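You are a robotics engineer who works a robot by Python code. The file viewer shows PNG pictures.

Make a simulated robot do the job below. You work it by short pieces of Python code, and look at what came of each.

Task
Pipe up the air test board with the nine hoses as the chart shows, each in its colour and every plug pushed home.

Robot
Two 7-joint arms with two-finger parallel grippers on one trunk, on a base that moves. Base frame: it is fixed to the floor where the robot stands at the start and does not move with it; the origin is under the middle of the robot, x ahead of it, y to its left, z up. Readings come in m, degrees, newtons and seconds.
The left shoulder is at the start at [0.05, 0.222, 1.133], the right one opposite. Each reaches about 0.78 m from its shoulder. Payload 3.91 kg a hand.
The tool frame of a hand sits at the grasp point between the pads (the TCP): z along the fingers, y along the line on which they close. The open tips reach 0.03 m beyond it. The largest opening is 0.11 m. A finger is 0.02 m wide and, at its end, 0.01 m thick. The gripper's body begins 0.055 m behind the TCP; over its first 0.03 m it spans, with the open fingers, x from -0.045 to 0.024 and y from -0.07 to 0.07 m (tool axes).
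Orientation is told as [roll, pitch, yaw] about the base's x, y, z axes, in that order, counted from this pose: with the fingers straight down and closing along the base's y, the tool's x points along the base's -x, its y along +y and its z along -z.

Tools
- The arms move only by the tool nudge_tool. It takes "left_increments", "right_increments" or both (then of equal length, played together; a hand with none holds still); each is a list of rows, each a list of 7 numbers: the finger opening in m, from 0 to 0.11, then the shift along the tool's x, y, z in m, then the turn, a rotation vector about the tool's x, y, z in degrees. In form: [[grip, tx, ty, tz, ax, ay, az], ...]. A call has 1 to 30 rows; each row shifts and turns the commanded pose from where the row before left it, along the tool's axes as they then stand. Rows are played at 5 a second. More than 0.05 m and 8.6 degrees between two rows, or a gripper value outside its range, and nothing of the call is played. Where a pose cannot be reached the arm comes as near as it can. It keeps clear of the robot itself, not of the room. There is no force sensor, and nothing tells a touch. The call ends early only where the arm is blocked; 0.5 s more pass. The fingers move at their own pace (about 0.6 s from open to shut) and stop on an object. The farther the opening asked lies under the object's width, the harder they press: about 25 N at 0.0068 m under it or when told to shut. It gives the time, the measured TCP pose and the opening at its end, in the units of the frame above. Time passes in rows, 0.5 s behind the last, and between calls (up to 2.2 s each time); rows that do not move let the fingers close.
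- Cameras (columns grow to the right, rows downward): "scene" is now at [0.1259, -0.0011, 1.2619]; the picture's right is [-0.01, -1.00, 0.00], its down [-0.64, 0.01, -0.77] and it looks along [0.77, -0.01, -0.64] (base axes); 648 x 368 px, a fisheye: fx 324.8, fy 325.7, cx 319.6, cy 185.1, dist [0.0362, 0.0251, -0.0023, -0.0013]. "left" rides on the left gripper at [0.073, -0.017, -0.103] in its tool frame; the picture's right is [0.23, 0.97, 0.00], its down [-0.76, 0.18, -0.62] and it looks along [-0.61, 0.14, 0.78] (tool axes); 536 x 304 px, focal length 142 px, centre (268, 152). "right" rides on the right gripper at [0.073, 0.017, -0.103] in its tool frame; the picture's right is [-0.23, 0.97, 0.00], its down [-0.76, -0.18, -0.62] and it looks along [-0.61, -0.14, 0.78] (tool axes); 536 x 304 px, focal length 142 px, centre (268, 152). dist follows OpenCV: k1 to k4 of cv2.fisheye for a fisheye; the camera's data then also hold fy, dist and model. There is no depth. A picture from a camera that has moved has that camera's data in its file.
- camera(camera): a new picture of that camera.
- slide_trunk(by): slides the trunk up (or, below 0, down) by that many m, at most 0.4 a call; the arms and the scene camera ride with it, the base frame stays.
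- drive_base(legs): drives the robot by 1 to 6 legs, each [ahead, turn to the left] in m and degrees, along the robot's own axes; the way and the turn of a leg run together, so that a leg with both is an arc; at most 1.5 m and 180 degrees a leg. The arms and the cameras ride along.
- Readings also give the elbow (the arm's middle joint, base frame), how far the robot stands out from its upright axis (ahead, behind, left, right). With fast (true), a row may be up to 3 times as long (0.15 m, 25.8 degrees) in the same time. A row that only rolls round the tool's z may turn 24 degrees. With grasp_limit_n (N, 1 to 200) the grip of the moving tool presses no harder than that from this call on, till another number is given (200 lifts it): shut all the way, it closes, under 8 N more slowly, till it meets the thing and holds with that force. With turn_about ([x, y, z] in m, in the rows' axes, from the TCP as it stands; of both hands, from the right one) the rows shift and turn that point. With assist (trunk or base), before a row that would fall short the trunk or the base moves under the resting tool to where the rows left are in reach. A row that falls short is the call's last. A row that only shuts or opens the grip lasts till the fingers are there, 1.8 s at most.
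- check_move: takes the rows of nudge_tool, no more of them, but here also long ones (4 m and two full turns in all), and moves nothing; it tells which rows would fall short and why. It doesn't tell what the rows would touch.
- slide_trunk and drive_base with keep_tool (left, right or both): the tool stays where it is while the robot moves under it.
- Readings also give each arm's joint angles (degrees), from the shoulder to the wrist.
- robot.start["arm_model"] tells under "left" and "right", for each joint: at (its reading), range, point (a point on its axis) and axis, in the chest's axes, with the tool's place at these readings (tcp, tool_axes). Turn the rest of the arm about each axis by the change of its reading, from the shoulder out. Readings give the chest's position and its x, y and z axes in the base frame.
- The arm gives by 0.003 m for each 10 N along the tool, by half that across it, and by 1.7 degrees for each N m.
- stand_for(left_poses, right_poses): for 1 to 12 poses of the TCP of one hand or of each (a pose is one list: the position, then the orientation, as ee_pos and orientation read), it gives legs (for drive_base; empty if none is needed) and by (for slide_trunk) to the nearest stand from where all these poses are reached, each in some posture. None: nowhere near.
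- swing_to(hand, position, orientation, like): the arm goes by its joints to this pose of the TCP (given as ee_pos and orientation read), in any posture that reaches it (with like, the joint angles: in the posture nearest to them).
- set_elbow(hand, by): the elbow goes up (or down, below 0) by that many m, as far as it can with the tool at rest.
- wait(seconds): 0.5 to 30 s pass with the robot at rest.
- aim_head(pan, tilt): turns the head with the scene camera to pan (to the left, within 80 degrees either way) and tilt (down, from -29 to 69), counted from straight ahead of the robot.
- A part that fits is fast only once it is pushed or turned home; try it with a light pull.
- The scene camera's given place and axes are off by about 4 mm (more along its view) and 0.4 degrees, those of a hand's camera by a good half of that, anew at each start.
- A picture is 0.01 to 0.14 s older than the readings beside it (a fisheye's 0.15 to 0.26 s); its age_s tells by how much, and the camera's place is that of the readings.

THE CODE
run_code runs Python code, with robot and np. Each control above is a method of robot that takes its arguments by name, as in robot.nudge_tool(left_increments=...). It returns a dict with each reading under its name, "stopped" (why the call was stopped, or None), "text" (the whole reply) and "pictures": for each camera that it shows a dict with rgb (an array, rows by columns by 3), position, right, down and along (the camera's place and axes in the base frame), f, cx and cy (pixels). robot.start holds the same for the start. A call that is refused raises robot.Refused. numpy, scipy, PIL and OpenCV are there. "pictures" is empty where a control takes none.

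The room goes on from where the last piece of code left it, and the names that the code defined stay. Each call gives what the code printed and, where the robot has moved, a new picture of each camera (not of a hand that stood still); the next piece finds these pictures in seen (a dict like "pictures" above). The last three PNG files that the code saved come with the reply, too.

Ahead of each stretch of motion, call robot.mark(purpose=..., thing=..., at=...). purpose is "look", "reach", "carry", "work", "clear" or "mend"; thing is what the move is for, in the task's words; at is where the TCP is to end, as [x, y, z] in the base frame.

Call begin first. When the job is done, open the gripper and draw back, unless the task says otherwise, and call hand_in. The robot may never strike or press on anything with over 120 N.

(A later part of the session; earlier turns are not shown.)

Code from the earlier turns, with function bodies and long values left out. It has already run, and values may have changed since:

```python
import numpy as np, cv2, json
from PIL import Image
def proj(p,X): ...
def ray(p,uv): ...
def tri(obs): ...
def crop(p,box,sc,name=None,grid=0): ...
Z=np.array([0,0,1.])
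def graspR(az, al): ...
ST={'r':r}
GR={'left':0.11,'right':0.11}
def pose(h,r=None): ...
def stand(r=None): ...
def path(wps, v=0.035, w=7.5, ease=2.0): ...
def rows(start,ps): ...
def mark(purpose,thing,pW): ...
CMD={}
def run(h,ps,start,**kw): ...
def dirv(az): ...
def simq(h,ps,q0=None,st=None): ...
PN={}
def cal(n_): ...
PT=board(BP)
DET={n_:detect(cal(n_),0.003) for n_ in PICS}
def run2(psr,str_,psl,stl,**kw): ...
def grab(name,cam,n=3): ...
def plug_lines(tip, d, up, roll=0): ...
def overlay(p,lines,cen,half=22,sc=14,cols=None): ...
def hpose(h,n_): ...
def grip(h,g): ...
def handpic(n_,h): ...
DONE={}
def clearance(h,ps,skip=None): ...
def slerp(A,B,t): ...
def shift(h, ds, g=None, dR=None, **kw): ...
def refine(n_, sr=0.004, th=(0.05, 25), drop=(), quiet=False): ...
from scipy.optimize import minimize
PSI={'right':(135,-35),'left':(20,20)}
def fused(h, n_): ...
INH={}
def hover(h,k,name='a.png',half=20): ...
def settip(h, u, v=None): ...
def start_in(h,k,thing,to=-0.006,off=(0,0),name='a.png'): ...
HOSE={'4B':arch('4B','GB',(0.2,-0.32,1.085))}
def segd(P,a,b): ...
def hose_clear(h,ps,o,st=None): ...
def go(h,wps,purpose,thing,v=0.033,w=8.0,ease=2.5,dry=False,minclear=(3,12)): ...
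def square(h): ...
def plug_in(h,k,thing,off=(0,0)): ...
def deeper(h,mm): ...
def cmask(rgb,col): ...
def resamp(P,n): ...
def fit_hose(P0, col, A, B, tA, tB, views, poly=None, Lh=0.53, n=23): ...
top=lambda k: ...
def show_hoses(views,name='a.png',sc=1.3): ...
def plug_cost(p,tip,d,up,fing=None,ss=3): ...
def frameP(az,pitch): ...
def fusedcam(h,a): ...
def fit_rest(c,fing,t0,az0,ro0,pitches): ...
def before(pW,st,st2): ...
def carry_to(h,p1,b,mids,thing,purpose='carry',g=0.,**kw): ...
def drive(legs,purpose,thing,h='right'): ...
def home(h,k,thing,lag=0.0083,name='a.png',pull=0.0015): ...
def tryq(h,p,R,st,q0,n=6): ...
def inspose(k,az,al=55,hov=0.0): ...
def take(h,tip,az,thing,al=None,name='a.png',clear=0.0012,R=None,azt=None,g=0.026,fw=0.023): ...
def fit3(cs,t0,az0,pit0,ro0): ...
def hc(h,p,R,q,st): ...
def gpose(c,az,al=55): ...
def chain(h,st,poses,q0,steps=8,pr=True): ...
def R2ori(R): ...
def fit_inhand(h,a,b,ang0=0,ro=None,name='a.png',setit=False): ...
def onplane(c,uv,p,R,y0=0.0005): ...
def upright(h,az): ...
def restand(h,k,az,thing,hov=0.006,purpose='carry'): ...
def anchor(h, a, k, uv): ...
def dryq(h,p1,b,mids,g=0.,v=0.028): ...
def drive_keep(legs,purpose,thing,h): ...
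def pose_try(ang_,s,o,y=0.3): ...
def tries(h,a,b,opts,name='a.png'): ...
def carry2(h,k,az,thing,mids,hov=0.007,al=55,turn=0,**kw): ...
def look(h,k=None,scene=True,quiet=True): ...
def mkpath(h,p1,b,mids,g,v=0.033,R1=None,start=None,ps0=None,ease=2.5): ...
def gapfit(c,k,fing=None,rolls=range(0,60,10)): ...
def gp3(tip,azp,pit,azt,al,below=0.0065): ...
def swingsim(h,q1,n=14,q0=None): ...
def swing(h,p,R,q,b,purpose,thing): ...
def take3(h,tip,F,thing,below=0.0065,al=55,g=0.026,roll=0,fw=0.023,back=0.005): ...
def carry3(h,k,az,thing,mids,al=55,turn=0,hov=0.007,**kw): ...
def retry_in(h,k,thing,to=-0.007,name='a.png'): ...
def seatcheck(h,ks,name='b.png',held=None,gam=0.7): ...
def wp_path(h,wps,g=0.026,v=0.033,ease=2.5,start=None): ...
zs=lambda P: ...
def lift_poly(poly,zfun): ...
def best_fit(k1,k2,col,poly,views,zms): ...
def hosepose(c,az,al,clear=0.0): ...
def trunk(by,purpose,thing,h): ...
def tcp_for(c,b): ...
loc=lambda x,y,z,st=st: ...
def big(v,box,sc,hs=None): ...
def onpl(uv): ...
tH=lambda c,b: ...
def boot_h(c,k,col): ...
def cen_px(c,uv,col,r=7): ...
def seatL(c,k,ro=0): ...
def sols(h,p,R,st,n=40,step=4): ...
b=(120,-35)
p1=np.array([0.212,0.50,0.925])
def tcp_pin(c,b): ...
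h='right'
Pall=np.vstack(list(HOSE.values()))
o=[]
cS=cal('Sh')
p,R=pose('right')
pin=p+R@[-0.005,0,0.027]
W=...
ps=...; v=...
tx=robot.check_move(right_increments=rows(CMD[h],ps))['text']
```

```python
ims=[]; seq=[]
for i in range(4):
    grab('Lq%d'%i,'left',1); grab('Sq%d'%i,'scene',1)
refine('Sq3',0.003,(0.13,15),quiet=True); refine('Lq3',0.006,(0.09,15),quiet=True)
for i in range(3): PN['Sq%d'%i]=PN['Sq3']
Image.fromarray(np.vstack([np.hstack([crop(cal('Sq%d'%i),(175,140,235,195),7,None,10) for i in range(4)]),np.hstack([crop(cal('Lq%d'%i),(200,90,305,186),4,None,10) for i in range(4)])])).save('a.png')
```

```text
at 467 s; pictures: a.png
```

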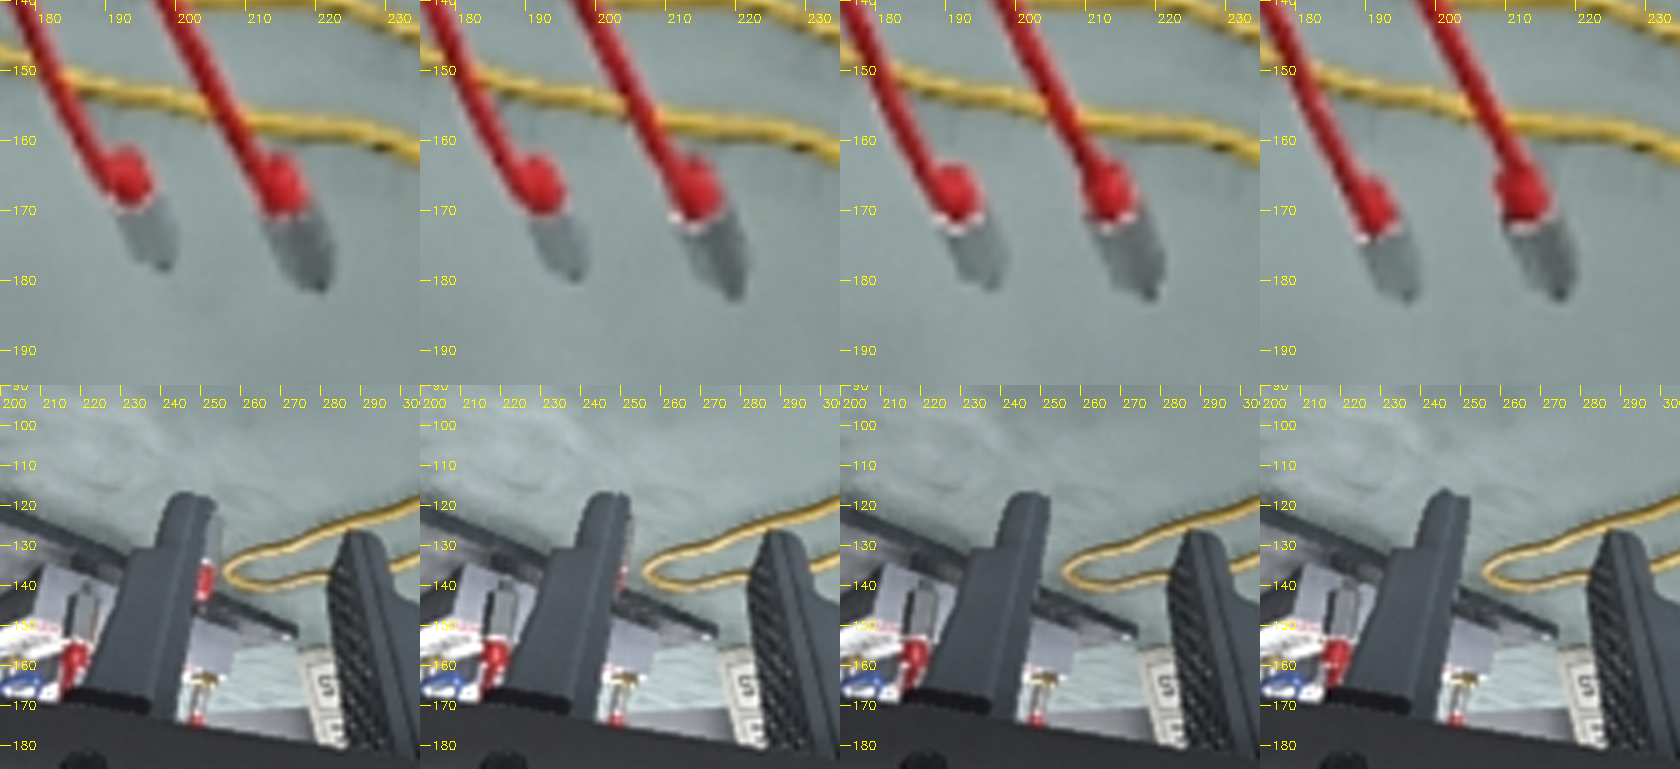

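```python
c0=cal('Sq0'); l0=cal('Lq0'); p,R=pose('right'); pin=p+R@[-0.005,0,0.027]; print(pin,DET.get('Lq3',{}).keys())
for nm,u1,u2 in[('F boot',(193,165.5),(251,139)),('G tip',(220.5,181),(222,137.5)),('G boot',(214.5,166.5),(218.5,158))]:
    X,e=tri([(c0,u1),(l0,u2)]); print(nm,X.round(3),(X-pin).round(3),e)
```

```text
[0.2438 0.3753 1.1248] dict_keys(['lRP'])
F boot [0.256 0.393 0.878] [ 0.012  0.018 -0.247] [[-0.0, -0.7], [-0.4, -0.6]]
G tip [0.231 0.327 0.871] [-0.013 -0.048 -0.254] [[-0.1, 0.7], [0.4, 0.6]]
G boot [0.232 0.328 0.912] [-0.012 -0.047 -0.213] [[0.0, -0.2], [-0.1, -0.1]]
at 467 s; pictures: none, as the robot has not moved
```

```python
p0,R0_=CMD[h]; dP=np.array([0.015,0.005,-0.021]); mark('carry','red hose to PUSHER A',p0+dP)
shift(h,[dP*f for f in(0.08,0.25,0.48,0.7,0.86,0.96,1)])
```

```text
>> right joints allow a turn about the tool's z of: [150.0, -250.0]
rows 7 err mm [1.7 1.  2.2] deg [ 0.28 -0.1  -0.05]
right p [0.2502 0.3568 1.1176] z [ 0.252  0.938 -0.237] x [0.061 0.229 0.972] w 0.0051 q [83.2, -6.6, -90.1, 75.5, -117.6, 13.7, 21.6] elb [ 0.134 -0.099  1.173] t 468.5
at 469 s; pictures: scene, right
```

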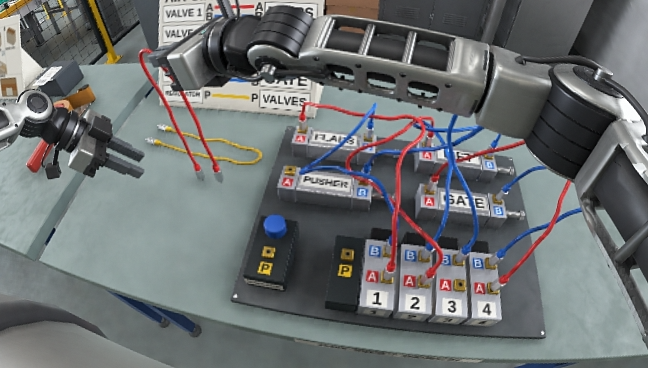

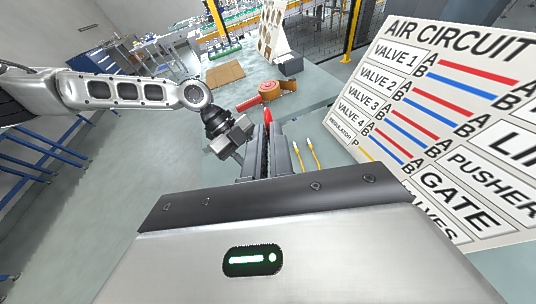

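```python
for i in range(4):
    grab('Lq%d'%i,'left',2); grab('Sq%d'%i,'scene',2)
refine('Sq3',0.003,(0.13,15),quiet=True)
for i in range(3): PN['Sq%d'%i]=PN['Sq3']
Image.fromarray(np.vstack([np.hstack([crop(cal('Sq%d'%i),(175,140,235,195),7,None,10) for i in range(4)]),np.hstack([crop(cal('Lq%d'%i),(220,90,290,160),6,None,10) for i in range(4)])])).save('a.png')
```

```text
at 469 s; pictures: a.png
```

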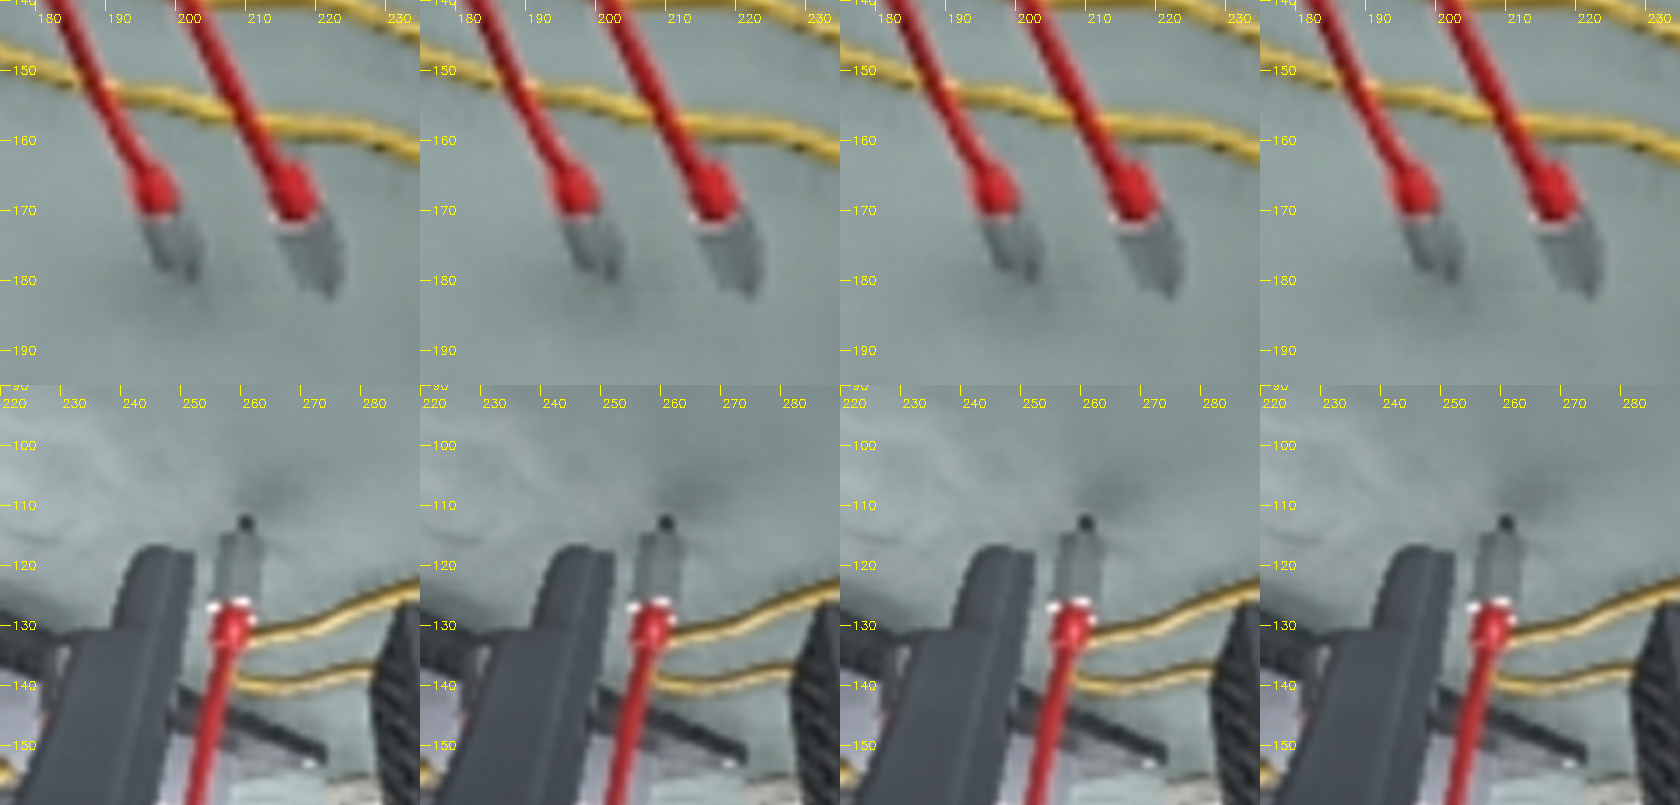

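```python
def frameV(azf,ta,tb):
    # upright plug, tip down; 'up' points to the hand (azf+180); ta leans the tip along the fingers' azimuth, tb to their left
    f=dirv(azf); l=dirv(azf+90); d=-Z+np.tan(np.radians(ta))*f+np.tan(np.radians(tb))*l; d/=np.linalg.norm(d); up=-f-d*(-f@d); up/=np.linalg.norm(up); return np.array([d,np.cross(up,d),up]).T
def fitV(cs,t0,azf,ta=0,tb=0,ro0=0):
    F0=frameV(azf,ta,tb); cfs=[plug_cost(c,t0,F0[:,0],F0[:,2],f) for c,f in cs]; n=len(cs)
    ro0=min(range(0,60,10),key=lambda r:cfs[0](t0,F0,r)) if ro0 is None else ro0
    def un(x): G=frameV(azf,ta+3*x[3],tb+3*x[4]); return t0+1e-3*(F0@x[:3])+0.025*(G[:,0]-F0[:,0]),G,ro0+10*x[5]
    def cost(x):
        t,G,ro=un(x); s=0
        for i,cf in enumerate(cfs):
            o=np.zeros(3) if i==0 else 1e-3*(x[4+2*i]*np.array(cs[i][0]['right'])+x[5+2*i]*np.array(cs[i][0]['down']))
            s+=cf(t+o,G,ro)+0.1*(o@o)*1e6
        return s
    x=np.zeros(4+2*n)
    for k in range(3): s_=minimize(cost,x,method='Nelder-Mead',options=dict(initial_simplex=np.r_[[x],x+np.eye(len(x))*(0.9 if k==0 else -.6 if k==1 else .4)],maxfev=200)); x=s_.x
    t,G,ro=un(x); print(t.round(4),'lean',round(ta+3*x[3],1),round(tb+3*x[4],1),'roll',round(ro),x[6:].round(1),round(s_.fun,2)); return t,G,ro
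h='left'; a,b2=look(h); cS=grab('Sq','scene',8); refine('Sq',0.003,(0.13,15),quiet=True); cS=cal('Sq'); c1,p,R=fusedcam(h,a); CMD[h]=(p,R); f1=(p,R,ST['r'][h+'_gripper_width']); print(fused(h,a)[2])
T,e=tri([(c1,(260.8,112.7)),(cS,(202.3,179.6))]); print(T,e); B,e=tri([(c1,(258.5,130.3)),(cS,(196.8,167))]); print(B,e,(T-B)/np.linalg.norm(T-B))
tF,GF,roF=fitV([(c1,f1),(cS,None)],T,-60,ro0=None)
L=plug_lines(tF,GF[:,0],GF[:,2],-roF); cen=tF-0.022*GF[:,0]
Image.fromarray(np.hstack([overlay(c1,L,cen,18,14),overlay(cS,L,cen,14,18)])).save('a.png')
```

```text
[[-0.2  0.5 -0.1]
 [-0.7 -0.1 -0.7]]
[0.266  0.3945 0.8207] [[-0.1, -0.2], [0.0, -0.2]]
[0.267  0.3958 0.8579] [[0.0, 0.0], [0.0, 0.0]] [-0.0278 -0.0335 -0.9991]
[0.2664 0.3945 0.8214] lean 2.3 -1.4 roll 36 [ 0.2 -0.3] 27.98
at 469 s; pictures: a.png
```

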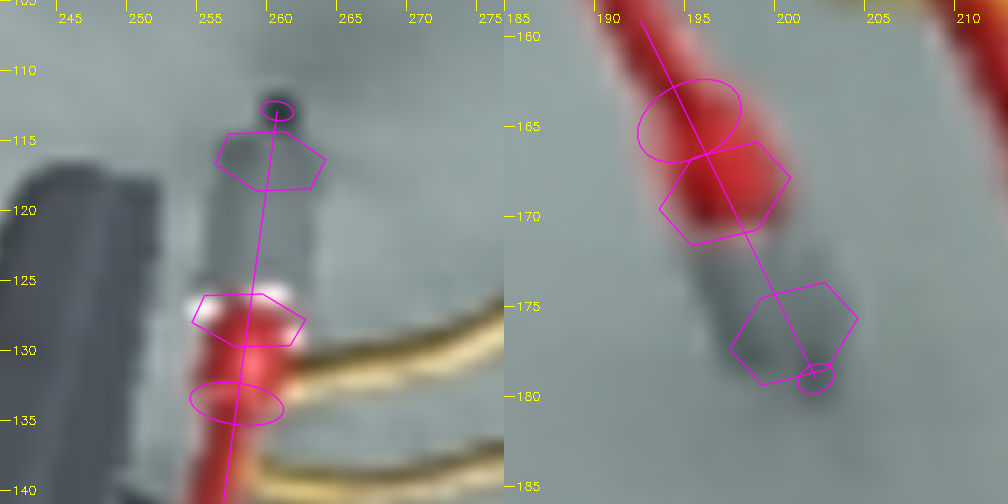

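```python
def gripV(h,t,G,thing,al=55,below=0.009,fw=0.023,g=0.03,mids=(),v=0.02):
    p0,R0_=CMD[h]; gR=G@graspR(0,al); gP=t-fw*G[:,0]-below*G[:,2]-gR@[-0.01,0,0.03]
    wps=[(p0,R0_,GR[h])]+[(np.array(m,float),gR if b_ is None else graspR(*b_),g) for m,b_ in mids]+[(gP+0.035*G[:,2]-0.006*G[:,0],gR,g),(gP,gR,g)]; ps=path(wps,v=v,ease=3); ps=[(p_,R_,g) for p_,R_,_ in ps]
    cl=clearance(h,ps).min(1); o=simq(h,ps); tx=robot.check_move(**{h+'_increments':rows(wps[0],ps)})['text']; print('clear',cl,o[-1][0].round(0)); hose_clear(h,ps,o)
    if 'every row is in reach' not in tx or cl[0]<3 or cl[1]<8: print('NOT RUN',tx); return False
    mark('reach',thing,gP); run(h,ps,wps[0]); return True
G=frameV(-60,1.5,-1.0)
if gripV(h,tF,G,'red hose plug',g=0.03):
    a,b2=look(h); c2,p,R=fusedcam(h,a); print(fused(h,a)[2]); cS2=cal(b2); L=plug_lines(tF,GF[:,0],GF[:,2],-roF)
    Image.fromarray(np.hstack([overlay(c2,L,cen,26,10),overlay(cS2,L,cen,20,13)])).save('a.png'); print('tip in tool',(R.T@(tF-p)*1e3).round(1))
```

```text
clear [10 57] [  69.   73. -101.   88.  124.  -38.  -68.]
to hoses: hand [282, 272, 246, 214, 191] arm [392, 375, 346, 314, 292]
>> left joints allow a turn about the tool's z of: [110.0, -260.0]
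rows 10 err mm [ 0.5  0.7 -0.5] deg [ 0.18 -0.12  0.16]
left p [0.2588 0.4107 0.8623] z [ 0.288 -0.519 -0.805] x [-0.412  0.692 -0.593] w 0.0304 q [72.3, 72.5, -104.6, 88.3, 125.7, -36.5, -68.2] elb [-0.033  0.575  1.165] t 471.5
no marks
[[ 0.6 -0.8  0. ]
 [ 0.9 -1.5 -0.4]]
tip in tool [10.6 -1.  42.9]
at 472 s; pictures: scene, left, a.png
```

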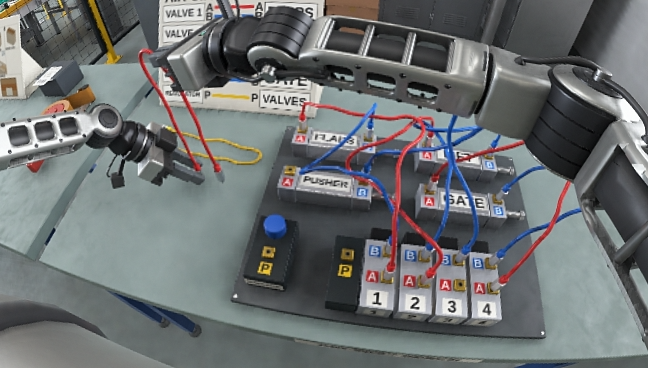

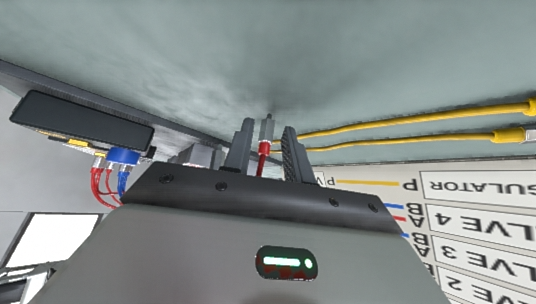

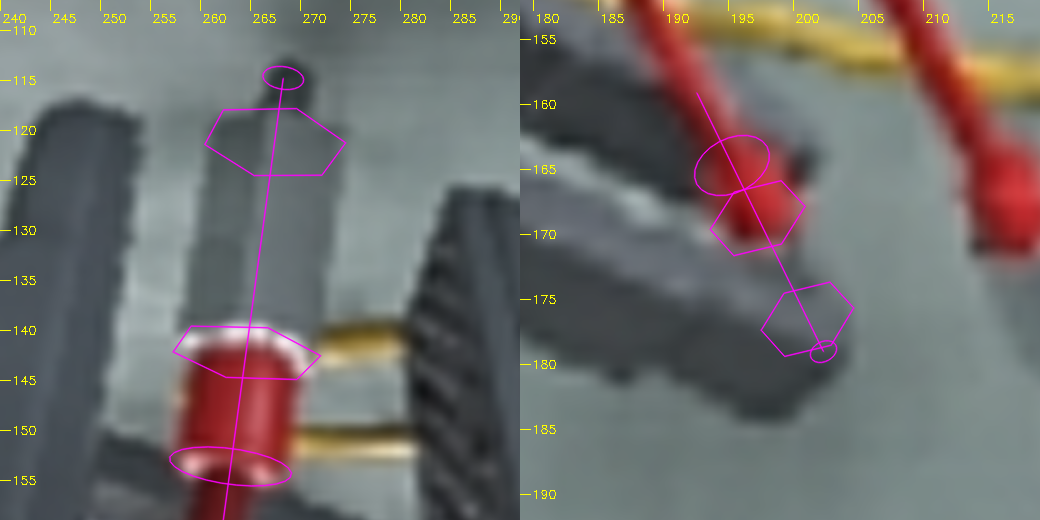

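```python
p_pre,R_pre=p,R; grip(h,0.0)
a,b2=look(h); c2,p,R=fusedcam(h,a); cS2=cal(b2); p=(p+p_pre)/2
def setINH(h,a,t,G,p,R,ro=30):
    I=INH[h]=dict(tip=R.T@(t-p),d=R.T@G[:,0],up=R.T@G[:,2],roll=ro,pic=a); I['tip'][1]=0.0003; I['d'][1]=0; I['d']/=np.linalg.norm(I['d']); I['up']=I['up']-I['d']*(I['up']@I['d']); I['up'][1]=0; I['up']/=np.linalg.norm(I['up'])
    hp=handpic(a,h); cf=plug_cost(hp,I['tip'],I['d'],I['up'],(np.zeros(3),np.eye(3),ST['r'][h+'_gripper_width'])); Gt=np.array([I['d'],np.cross(I['up'],I['d']),I['up']]).T
    co,s_,y_,ro=min((cf(I['tip']+s_*1e-3*I['d']+[0,y_*1e-3,0],Gt,ro),s_,y_,ro) for s_ in np.arange(-3,3.1,0.5) for y_ in(-0.5,0,0.5) for ro in(0,15,30,45))
    print('best slide',s_,y_,ro,'tip',(I['tip']*1e3).round(1),I['d'].round(3),'px',proj(hp,I['tip']).round(1)); I['roll']=ro; return hp
hp=setINH(h,a,tF,GF,p,R); I=INH[h]; L=plug_lines(I['tip'],I['d'],I['up'],-I['roll']); LW=plug_lines(p+R@I['tip'],R@I['d'],R@I['up'],-I['roll'])
Image.fromarray(np.hstack([overlay(hp,L,I['tip']-0.022*I['d'],26,10),overlay(hp,[],I['tip']-0.022*I['d'],26,10),overlay(cS2,LW,cen,20,13)])).save('a.png')
```

```text
>> left joints allow a turn about the tool's z of: [110.0, -260.0]
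left p [0.259  0.4107 0.862 ] z [ 0.288 -0.519 -0.805] x [-0.412  0.692 -0.593] w 0.0135 q [72.3, 72.5, -104.6, 88.3, 125.7, -36.5, -68.2] elb [-0.033  0.575  1.165] t 472.1
no marks
best slide -1.5 -0.5 30 tip [10.6  0.3 42.8] [0.561 0.    0.828] px [269.4 115.1]
at 472 s; pictures: scene, left, a.png
```

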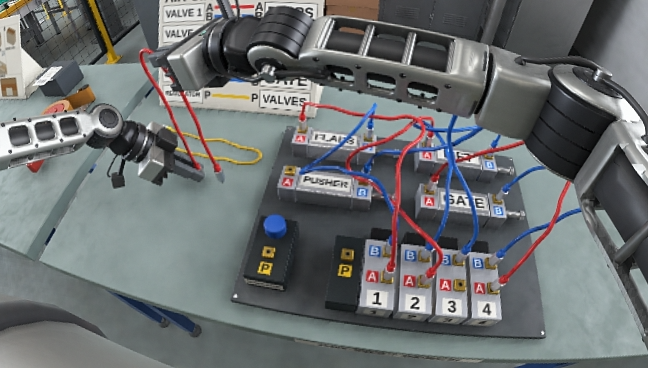

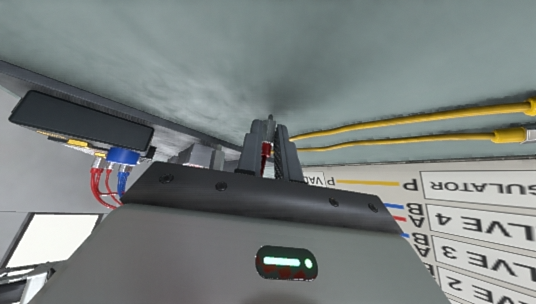

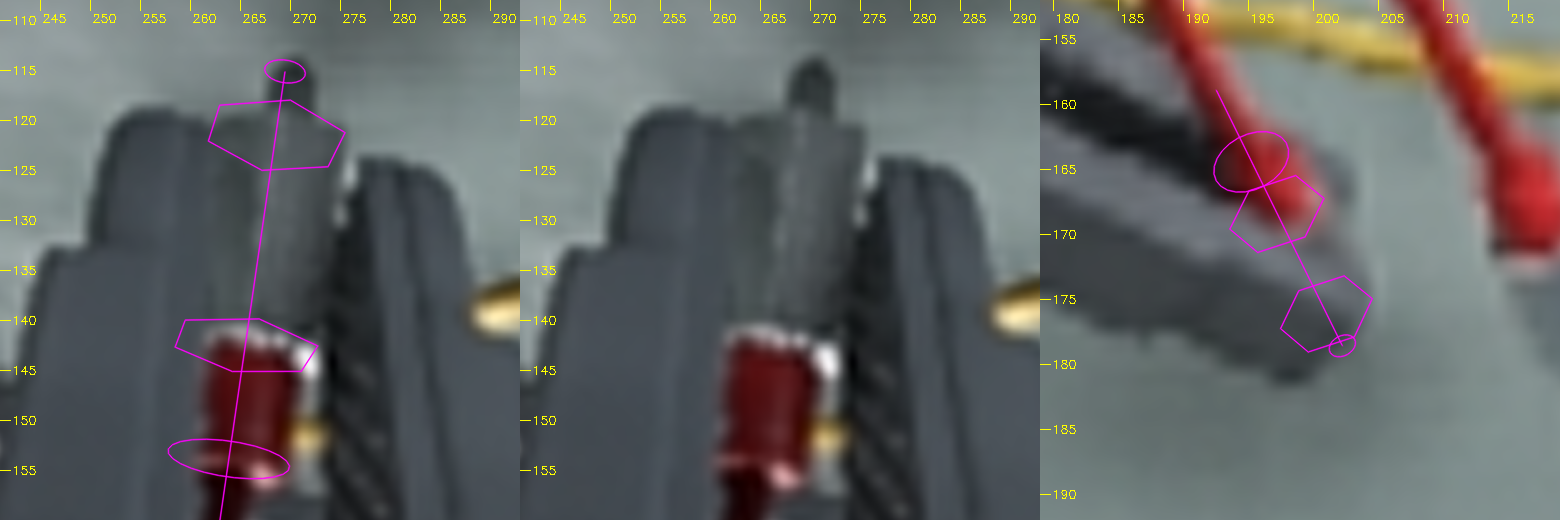

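```python
settip(h,269.9,115.4); deeper(h,0.7)
CMD['left']=(p,CMD['left'][1]); PSI['left']=(120,55); R1=upright('left',-60); PSI['left']=(120,-35)
pL1=PT['hPA']+[0,0,0.007]-R1@INH['left']['tip']; pL0,RL0=CMD['left']; pR0,RR0=CMD['right']
WL=[(pL0,RL0,0.),(pL0+[0,-0.012,0.05],RL0,0.),((pL0+pL1)/2*[1,1,0]+[0,0,0.965],R1,0.),(pL1+[0,0.008,0.028],R1,0.),(pL1,R1,0.)]
psl=path(WL,v=0.022,ease=4); n=len(psl)
bR=(83,76); pR1=tcp_pin((0.178,0.19,1.166),bR); psr=[]
for (p_,R_,g) in psl:
    u=(p_[1]-pL0[1])/(pL1[1]-pL0[1]); u=float(np.clip(u,0,1)); zr=pR0[2]+(p_[2]-pL0[2])+u*((pR1[2]-pR0[2])-(pL1[2]-pL0[2]))
    psr.append((np.r_[(pR0+(pR1-pR0)*[u**1.3,u,0])[:2],zr],slerp(RR0,graspR(*bR),u),0.))
for hh,ps in(('left',psl),('right',psr)):
    o=simq(hh,ps); print(hh,n,[x[0].round(0).astype(int).tolist() for x in o[::5]+[o[-1]]],max(e for _,e in o)); hose_clear(hh,ps,o); print(clearance(hh,ps).min(1))
print([np.round(p_+R_@[-0.005,0,0.027]+[-0.008,-0.048,-0.254],3).tolist() for p_,R_,g in psr[::2]])
print(robot.check_move(left_increments=rows(CMD['left'],psl),right_increments=rows(CMD['right'],psr))['text'])
```

```text
left 17 [[72, 73, -103, 88, 125, -37, -68], [79, 76, -99, 100, 112, -44, -49], [83, 67, -97, 110, 94, -45, -20], [79, 57, -98, 109, 81, -41, -6], [78, 57, -98, 109, 81, -41, -6]] 0.000127402915624151
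to hoses: hand [188, 186, 178, 145, 107, 68, 31, 22, 24] arm [290, 292, 290, 273, 249, 217, 186, 158, 149]
[12 59]
right 17 [[83, -6, -90, 76, -118, 14, 22], [93, 0, -88, 84, -105, 17, 19], [96, 20, -85, 105, -93, 19, 10], [91, 33, -87, 117, -85, 17, -2], [91, 33, -87, 117, -85, 17, -3]] 0.00013497053727631558
to hoses: hand [158, 176, 204, 203, 190, 172, 151, 125, 116] arm [96, 105, 123, 137, 140, 119, 104, 95, 92]
[265 224]
[[0.247, 0.332, 0.853], [0.247, 0.329, 0.873], [0.243, 0.314, 0.909], [0.234, 0.283, 0.936], [0.219, 0.245, 0.95], [0.2, 0.203, 0.949], [0.18, 0.162, 0.944], [0.171, 0.143, 0.922], [0.17, 0.142, 0.912]]
every row is in reach
at 472 s; pictures: scene
```

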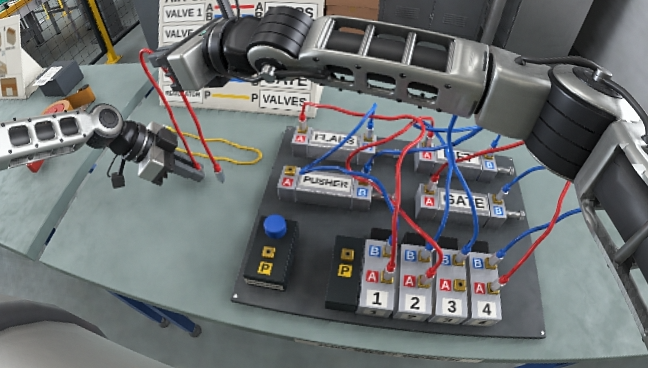

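```python
pR1=tcp_pin((0.170,0.19,1.164),bR); psr=[]
for (p_,R_,g) in psl:
    u=(p_[1]-pL0[1])/(pL1[1]-pL0[1]); u=float(np.clip(u,0,1)); zr=pR0[2]+(p_[2]-pL0[2])+u*((pR1[2]-pR0[2])-(pL1[2]-pL0[2]))
    psr.append((np.r_[(pR0+(pR1-pR0)*[u**0.85,u,0])[:2],zr],slerp(RR0,graspR(*bR),u),0.))
mark('carry','red hose plug to PUSHER A',pL1); run2(psr,CMD['right'],psl,CMD['left']); PSI['right']=bR
h='left'; e=hover(h,'PA')
```

```text
every row is in reach
>> left joints allow a turn about the tool's z of: [170.0, -180.0]
>> right joints allow a turn about the tool's z of: [360.0, -170.0]
err mm [0.8 1.  1.1] deg [-0.11 -0.11 -0.44]
right p [0.1678 0.1662 1.1765] z [ 0.126  0.962 -0.244] x [0.029 0.242 0.97 ] w 0.0051 q [90.1, 33.3, -86.8, 119.5, -92.9, 16.8, 4.6] elb [ 0.093 -0.303  1.208] t 475.8
err mm [ 1.  -0.2  1.2] deg [-0.07 -0.23  0.36]
left p [0.2652 0.2196 0.9298] z [ 0.287 -0.485 -0.826] x [-0.416  0.714 -0.564] w 0.0134 q [87.6, 55.5, -110.4, 108.7, 83.1, -35.2, -3.7] elb [0.051 0.524 1.191] t 475.8
marks ['l1A', 'hPA', 'lPA', 'lFA', 'hVP', 'lVP']
tip-hole mm [ 0.4 -0.5  7.1] axis [ 0.003  0.002 -1.   ] hole px resid [0.11 0.23]
at 476 s; pictures: scene, right, left, a.png
```

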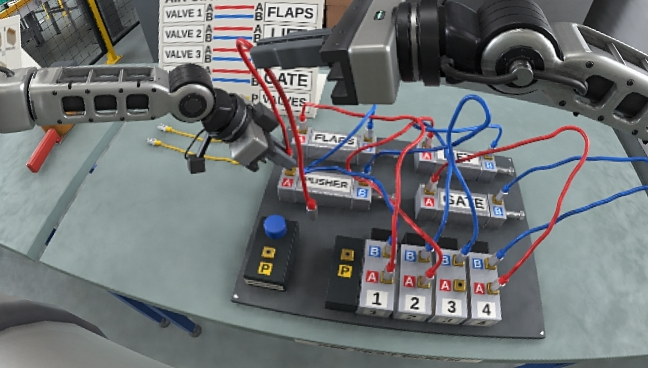

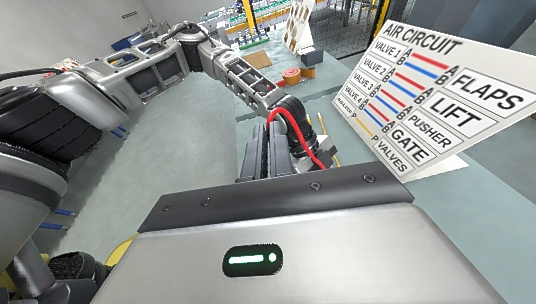

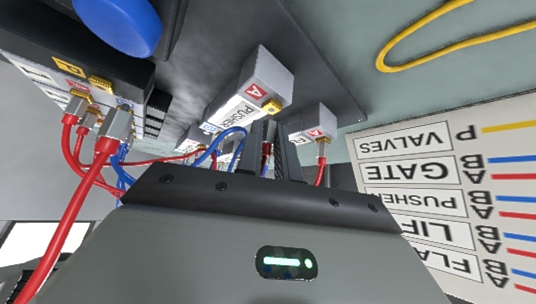

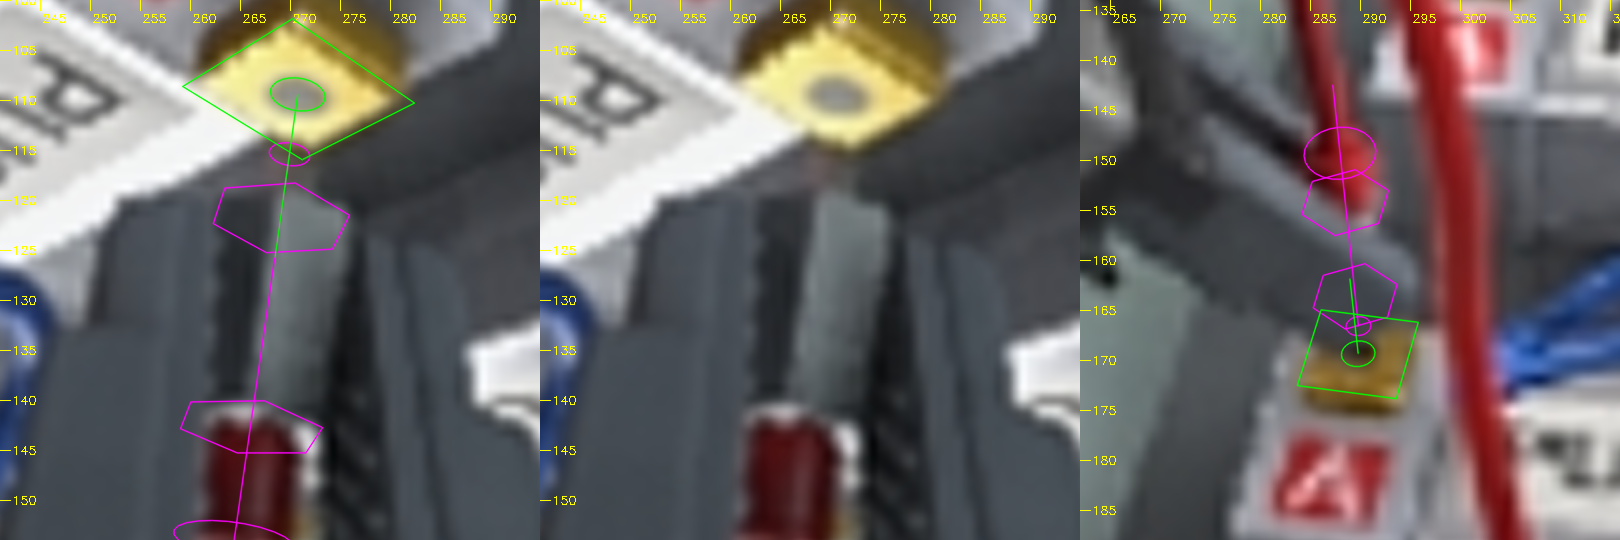

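```python
deeper(h,0.5); e=start_in(h,'PA','red hose',to=-0.006)
```

```text
correct [ 0.7 -0.8  6.9]
>> left joints allow a turn about the tool's z of: [170.0, -180.0]
rows 6 err mm [1.6 0.  3.1] deg [-0.54 -0.26  0.04]
left p [0.2654 0.2201 0.919 ] z [ 0.289 -0.491 -0.822] x [-0.413  0.711 -0.569] w 0.0125 q [85.9, 55.3, -110.6, 107.9, 82.2, -33.4, -4.1] elb [0.049 0.524 1.187] t 478.1
tip-hole [ 1.1 -1.  -2.8] lag [ 0.9 -0.7  3. ]
at 478 s; pictures: scene, left, a.png
```

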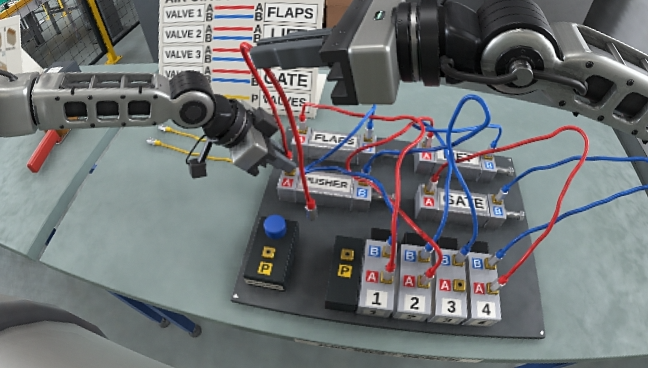

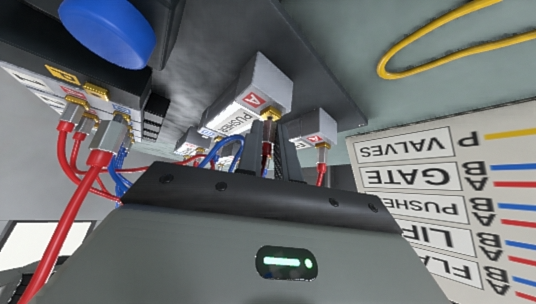

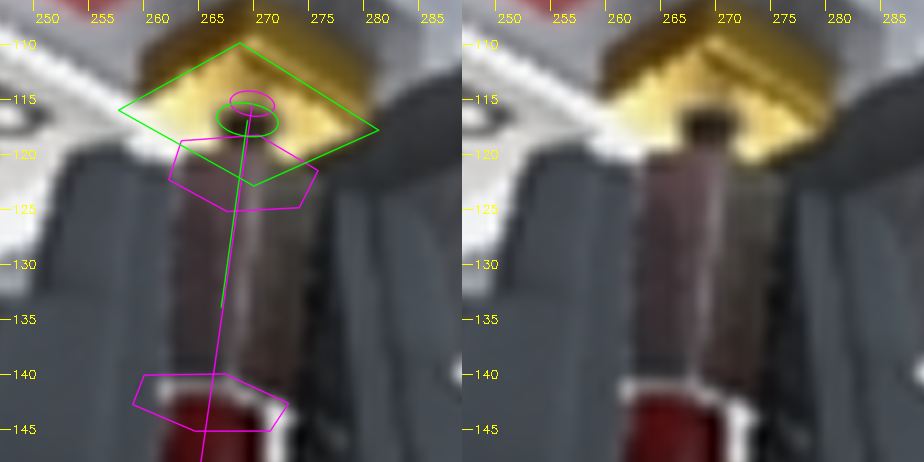

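```python
home(h,'PA','red hose',lag=0.0085,name='a.png')
```

```text
>> left joints allow a turn about the tool's z of: [170.0, -180.0]
rows 9 err mm [ 2.5 -0.6 -2.7] deg [-0.1   0.18  0.02]
left p [0.2663 0.2195 0.9127] z [ 0.282 -0.484 -0.828] x [-0.417  0.715 -0.561] w 0.0124 q [85.3, 54.8, -110.5, 107.5, 81.8, -33.7, -3.9] elb [0.054 0.525 1.182] t 480.0
tip-hole [ 0.6 -1.2 -9.5] lag [ 0.8 -1.1 -3. ]
at 480 s; pictures: scene, left, a.png
```

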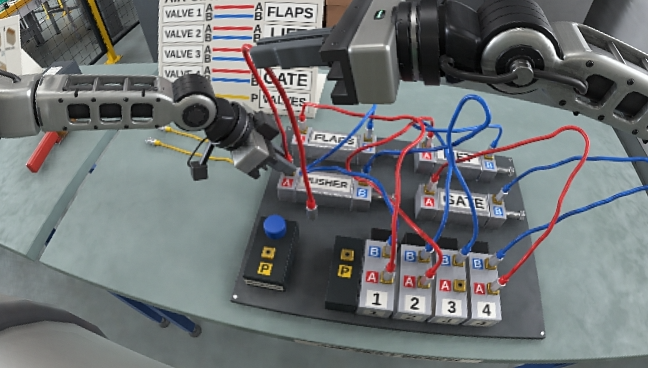

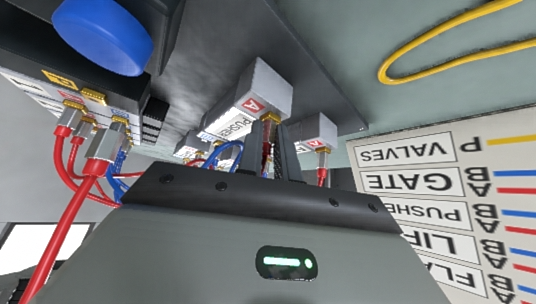

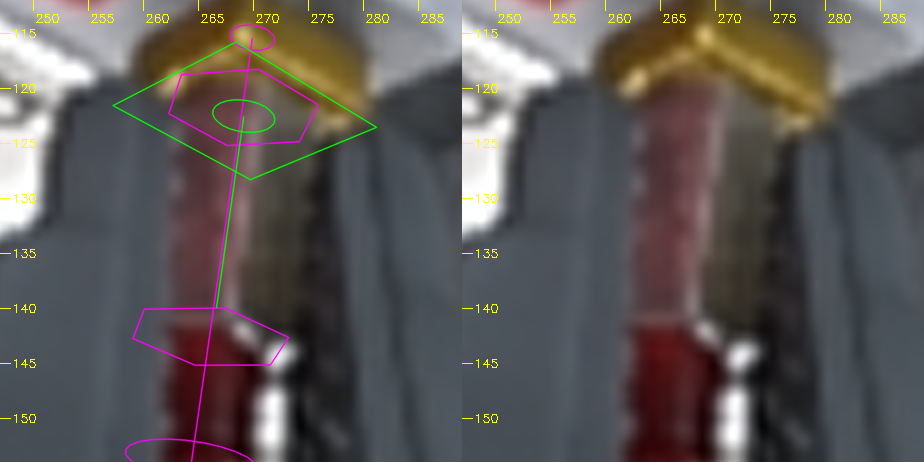

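```python
DONE['PA']=True
for i in range(3):
    grab('Lq%d'%i,'left',2); grab('Sq%d'%i,'scene',2)
refine('Sq2',0.003,(0.13,15),quiet=True); refine('Lq2',0.006,(0.09,15),quiet=True)
for i in range(2): PN['Sq%d'%i]=PN['Sq2']; PN['Lq%d'%i]=PN['Lq2']
Image.fromarray(np.vstack([np.hstack([crop(cal('Sq%d'%i),(290,185,340,230),9,None,10) for i in range(3)]),np.hstack([crop(cal('Lq%d'%i),(60,110,150,200),5,None,10) for i in range(3)])])).save('a.png')
```

```text
at 480 s; pictures: a.png
```

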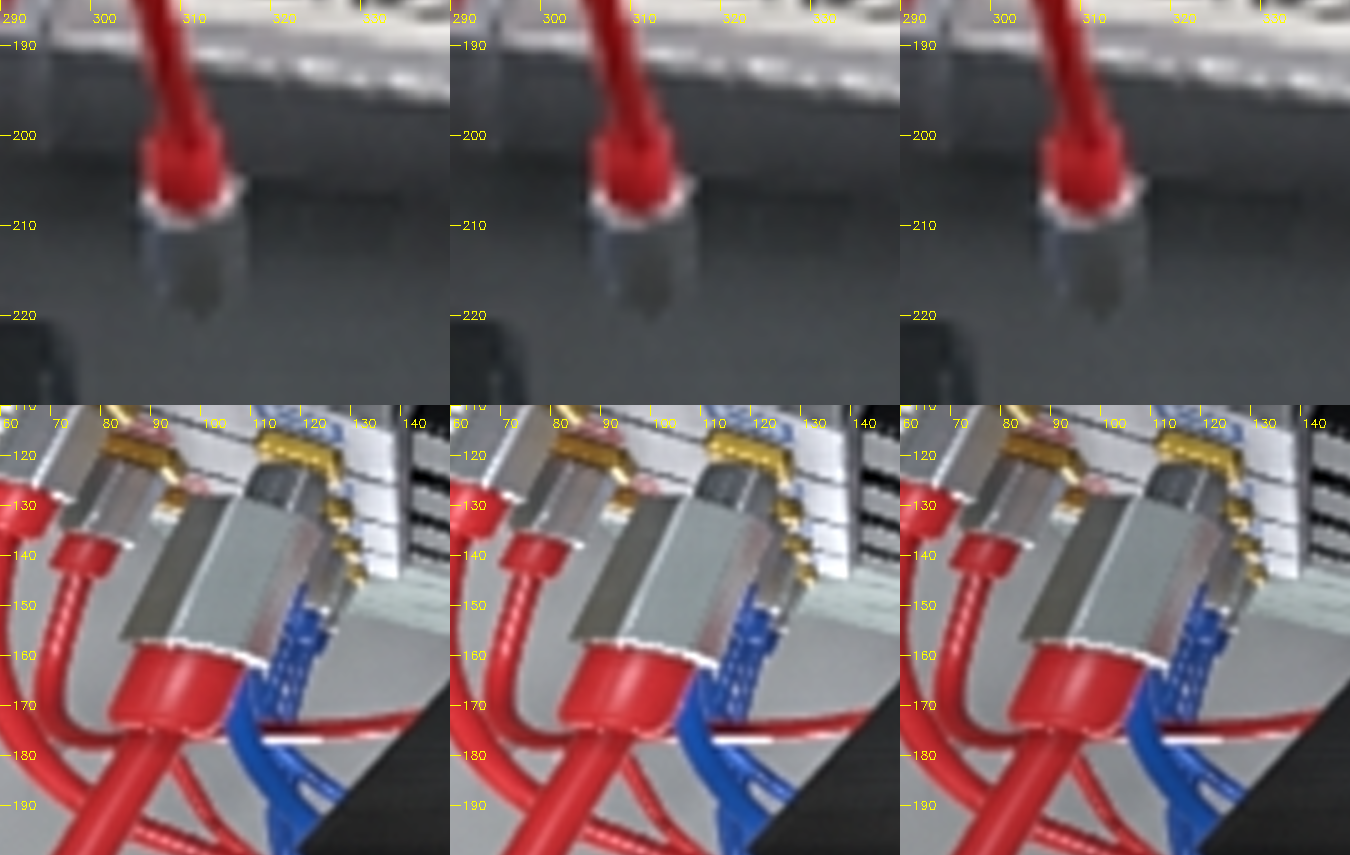

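```python
c1=cal('Lq2'); cS=cal('Sq2'); T,e=tri([(c1,(115,123)),(cS,(312,218.5))]); print(T,e); B,e=tri([(c1,(94.5,167)),(cS,(310.3,203.5))]); print(B,e,(T-B)/np.linalg.norm(T-B),np.linalg.norm(T-B))
dG=(T-B)/np.linalg.norm(T-B); azG=-78
tG,GG,roG=fitV([(c1,None),(cS,None)],T,azG,np.degrees(dG@dirv(azG)),np.degrees(dG@dirv(azG+90)),ro0=None)
L=plug_lines(tG,GG[:,0],GG[:,2],-roG); cen=tG-0.022*GG[:,0]
Image.fromarray(np.hstack([overlay(c1,L,cen,42,6),overlay(cS,L,cen,18,14)])).save('a.png')
st=stand(); ql=np.array(ST['r']['left_joint angles'])
for azG in(-78,-65):
    G=frameV(azG,0,0); gR=G@graspR(0,55); gP=tG-0.023*G[:,0]-0.009*G[:,2]-gR@[-0.01,0,0.03]
    chain('left',st,[('pre',(gP+0.045*G[:,2],gR),(azG+180,-35)),('G',(gP,gR),(azG+180,-35)),('3A',inspose('3A',-15,55,0.007),(165,-35)),('3A-8',inspose('3A',-8,55,0.0),(172,-35))],ql); print(gP,clearance('left',[(gP,gR,0)]).T)
```

```text
[0.1601 0.1442 0.9123] [[-0.3, -0.3], [0.1, -0.2]]
[0.1613 0.1459 0.9496] [[-0.8, -0.6], [0.2, -0.4]] [-0.033  -0.0469 -0.9984] 0.037346545952101476
[0.1596 0.144  0.9127] lean 2.8 -4.7 roll 34 [0.4 0.8] 49.21
   pre [88, 67, -109, 130, 84, -40, -15] e 0.0 hand 45 arm 190 elb [0.   0.56 1.19]
   G [80, 58, -101, 128, 77, -44, -5] e 0.0 hand 23 arm 165 elb [0.04 0.53 1.17]
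   3A [74, -15, -105, 104, 39, -96, 110] e 0.1 hand 29 arm 118 elb [0.12 0.19 1.12]
   3A-8 [74, -19, -106, 100, 42, -98, 116] e 0.0 hand 30 arm 116 elb [0.12 0.18 1.12]
[0.1562 0.1601 0.9545] [[68 88]]
   pre [86, 67, -110, 138, 62, -41, 15] e 0.0 hand 54 arm 202 elb [-0.    0.56  1.19]
   G [80, 57, -101, 133, 60, -46, 21] e 0.0 hand 25 arm 173 elb [0.04 0.53 1.17]
   3A [74, -16, -105, 104, 40, -96, 110] e 0.0 hand 29 arm 119 elb [0.12 0.19 1.12]
   3A-8 [74, -19, -106, 100, 42, -98, 116] e 0.0 hand 30 arm 116 elb [0.12 0.18 1.12]
[0.1527 0.1589 0.9545] [[68 88]]
at 480 s; pictures: a.png
```

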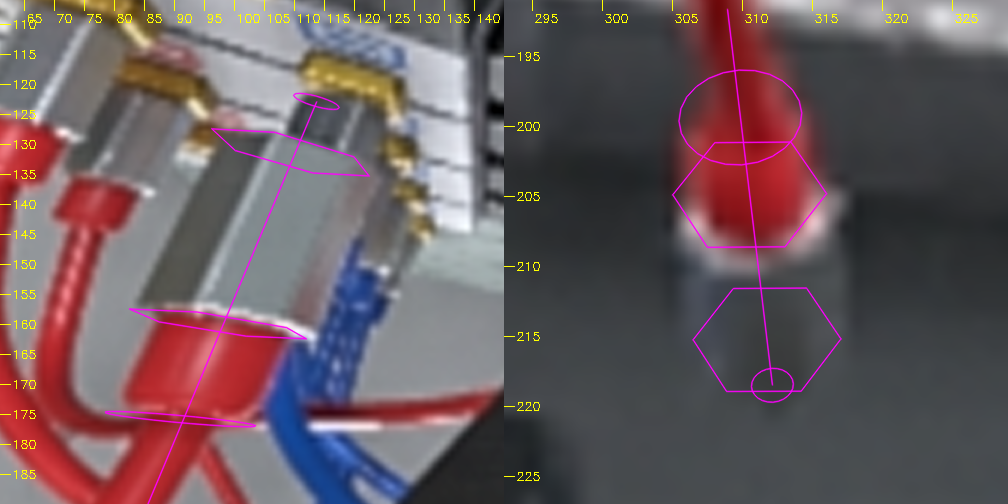

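```python
azG=-73; tG=np.array([0.1599,0.1441,0.9125]); GG=frameV(azG,2.2,-2.6); G=frameV(azG,1.5,-2.0)
p0,R0_=CMD[h]; p0b=p0+[0.001,-0.0005,-0.0025]; gR=G@graspR(0,55); gP=tG-0.023*G[:,0]-0.009*G[:,2]-gR@[-0.01,0,0.03]; g=0.03
pre=gP+0.022*G[:,2]
ps=[(p0b,R0_,0.),(p0b,R0_,g)]+path([(p0b,R0_,g),(p0b-0.04*R0_[:,2]+[-0.002,0.012,0.012],R0_,g),(np.array([0.195,0.245,0.972]),graspR(113,-35),g),(gP+0.055*G[:,2]+[0.003,0,0.005],gR,g),(pre,gR,g)],v=0.024,ease=2.5)
o=simq(h,ps); print(clearance(h,ps).min(1),o[-1][0].round(0)); hose_clear(h,ps,o)
tx=robot.check_move(left_increments=rows(CMD[h],ps))['text']; print(tx)
if 'every row' in tx:
    mark('reach','red hose plug',gP); run(h,ps,CMD[h]); PSI[h]=(azG+180,-35)
```

```text
[-35  62] [  78.   64. -100.  130.   77.  -42.   -3.]
to hoses: hand [30, 31, 38, 34, 46, 52, 38] arm [137, 142, 177, 204, 214, 206, 182]
every row is in reach
>> left joints allow a turn about the tool's z of: [180.0, -170.0]
rows 14 err mm [-0.  -0.4 -1.1] deg [-0.13  0.31  0.03]
left p [0.1497 0.1819 0.9522] z [ 0.143 -0.579 -0.803] x [-0.258  0.761 -0.595] w 0.0297 q [88.8, 62.0, -111.9, 129.9, 78.0, -36.5, -1.9] elb [0.024 0.548 1.195] t 483.3
at 483 s; pictures: scene, left
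```

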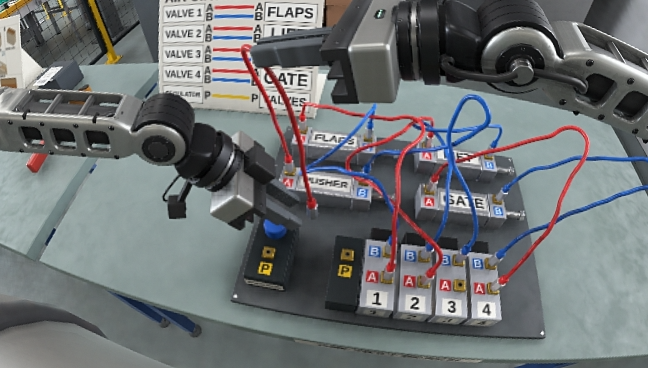

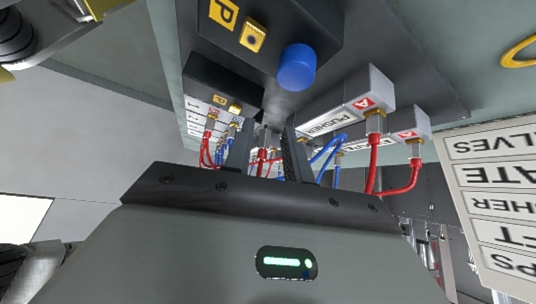

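```python
a,b2=look(h); c2=cal(a); cS2=cal(b2); p,R=hpose(h,a); print(fused(h,a)[2],list(DET[a])); L=plug_lines(tG,GG[:,0],GG[:,2],-roG); cen=tG-0.022*GG[:,0]
Image.fromarray(np.hstack([overlay(c2,L,cen,26,10),overlay(c2,[],cen,26,10),overlay(cS2,L,cen,20,13)])).save('a.png'); print('tip in tool',(R.T@(tG-p)*1e3).round(1)); seatcheck(h,['1A','1B','2A','2B'],'b.png')
```

```text
[[ 0.4  0.3 -0.1]
 [ 0.1 -0.1  0.1]] ['l1A', 'lPA', 'lFA', 'lVP']
tip in tool [-8.  -0.2 55.3]
1A roll 20 gap 1 [27.3 26.8 26.2 26.  25.8 26.  26.3]
1B roll 10 gap -1 [17.1 17.2 17.2 17.2 17.3 17.4 17.4]
2A roll 30 gap 2 [33.2 33.1 32.8 32.7 32.6 32.5 32.4]
2B roll 0 gap 0.5 [17.6 17.6 17.6 17.6 17.6 17.6 17.8]
4 marks
at 483 s; pictures: a.png, b.png
```

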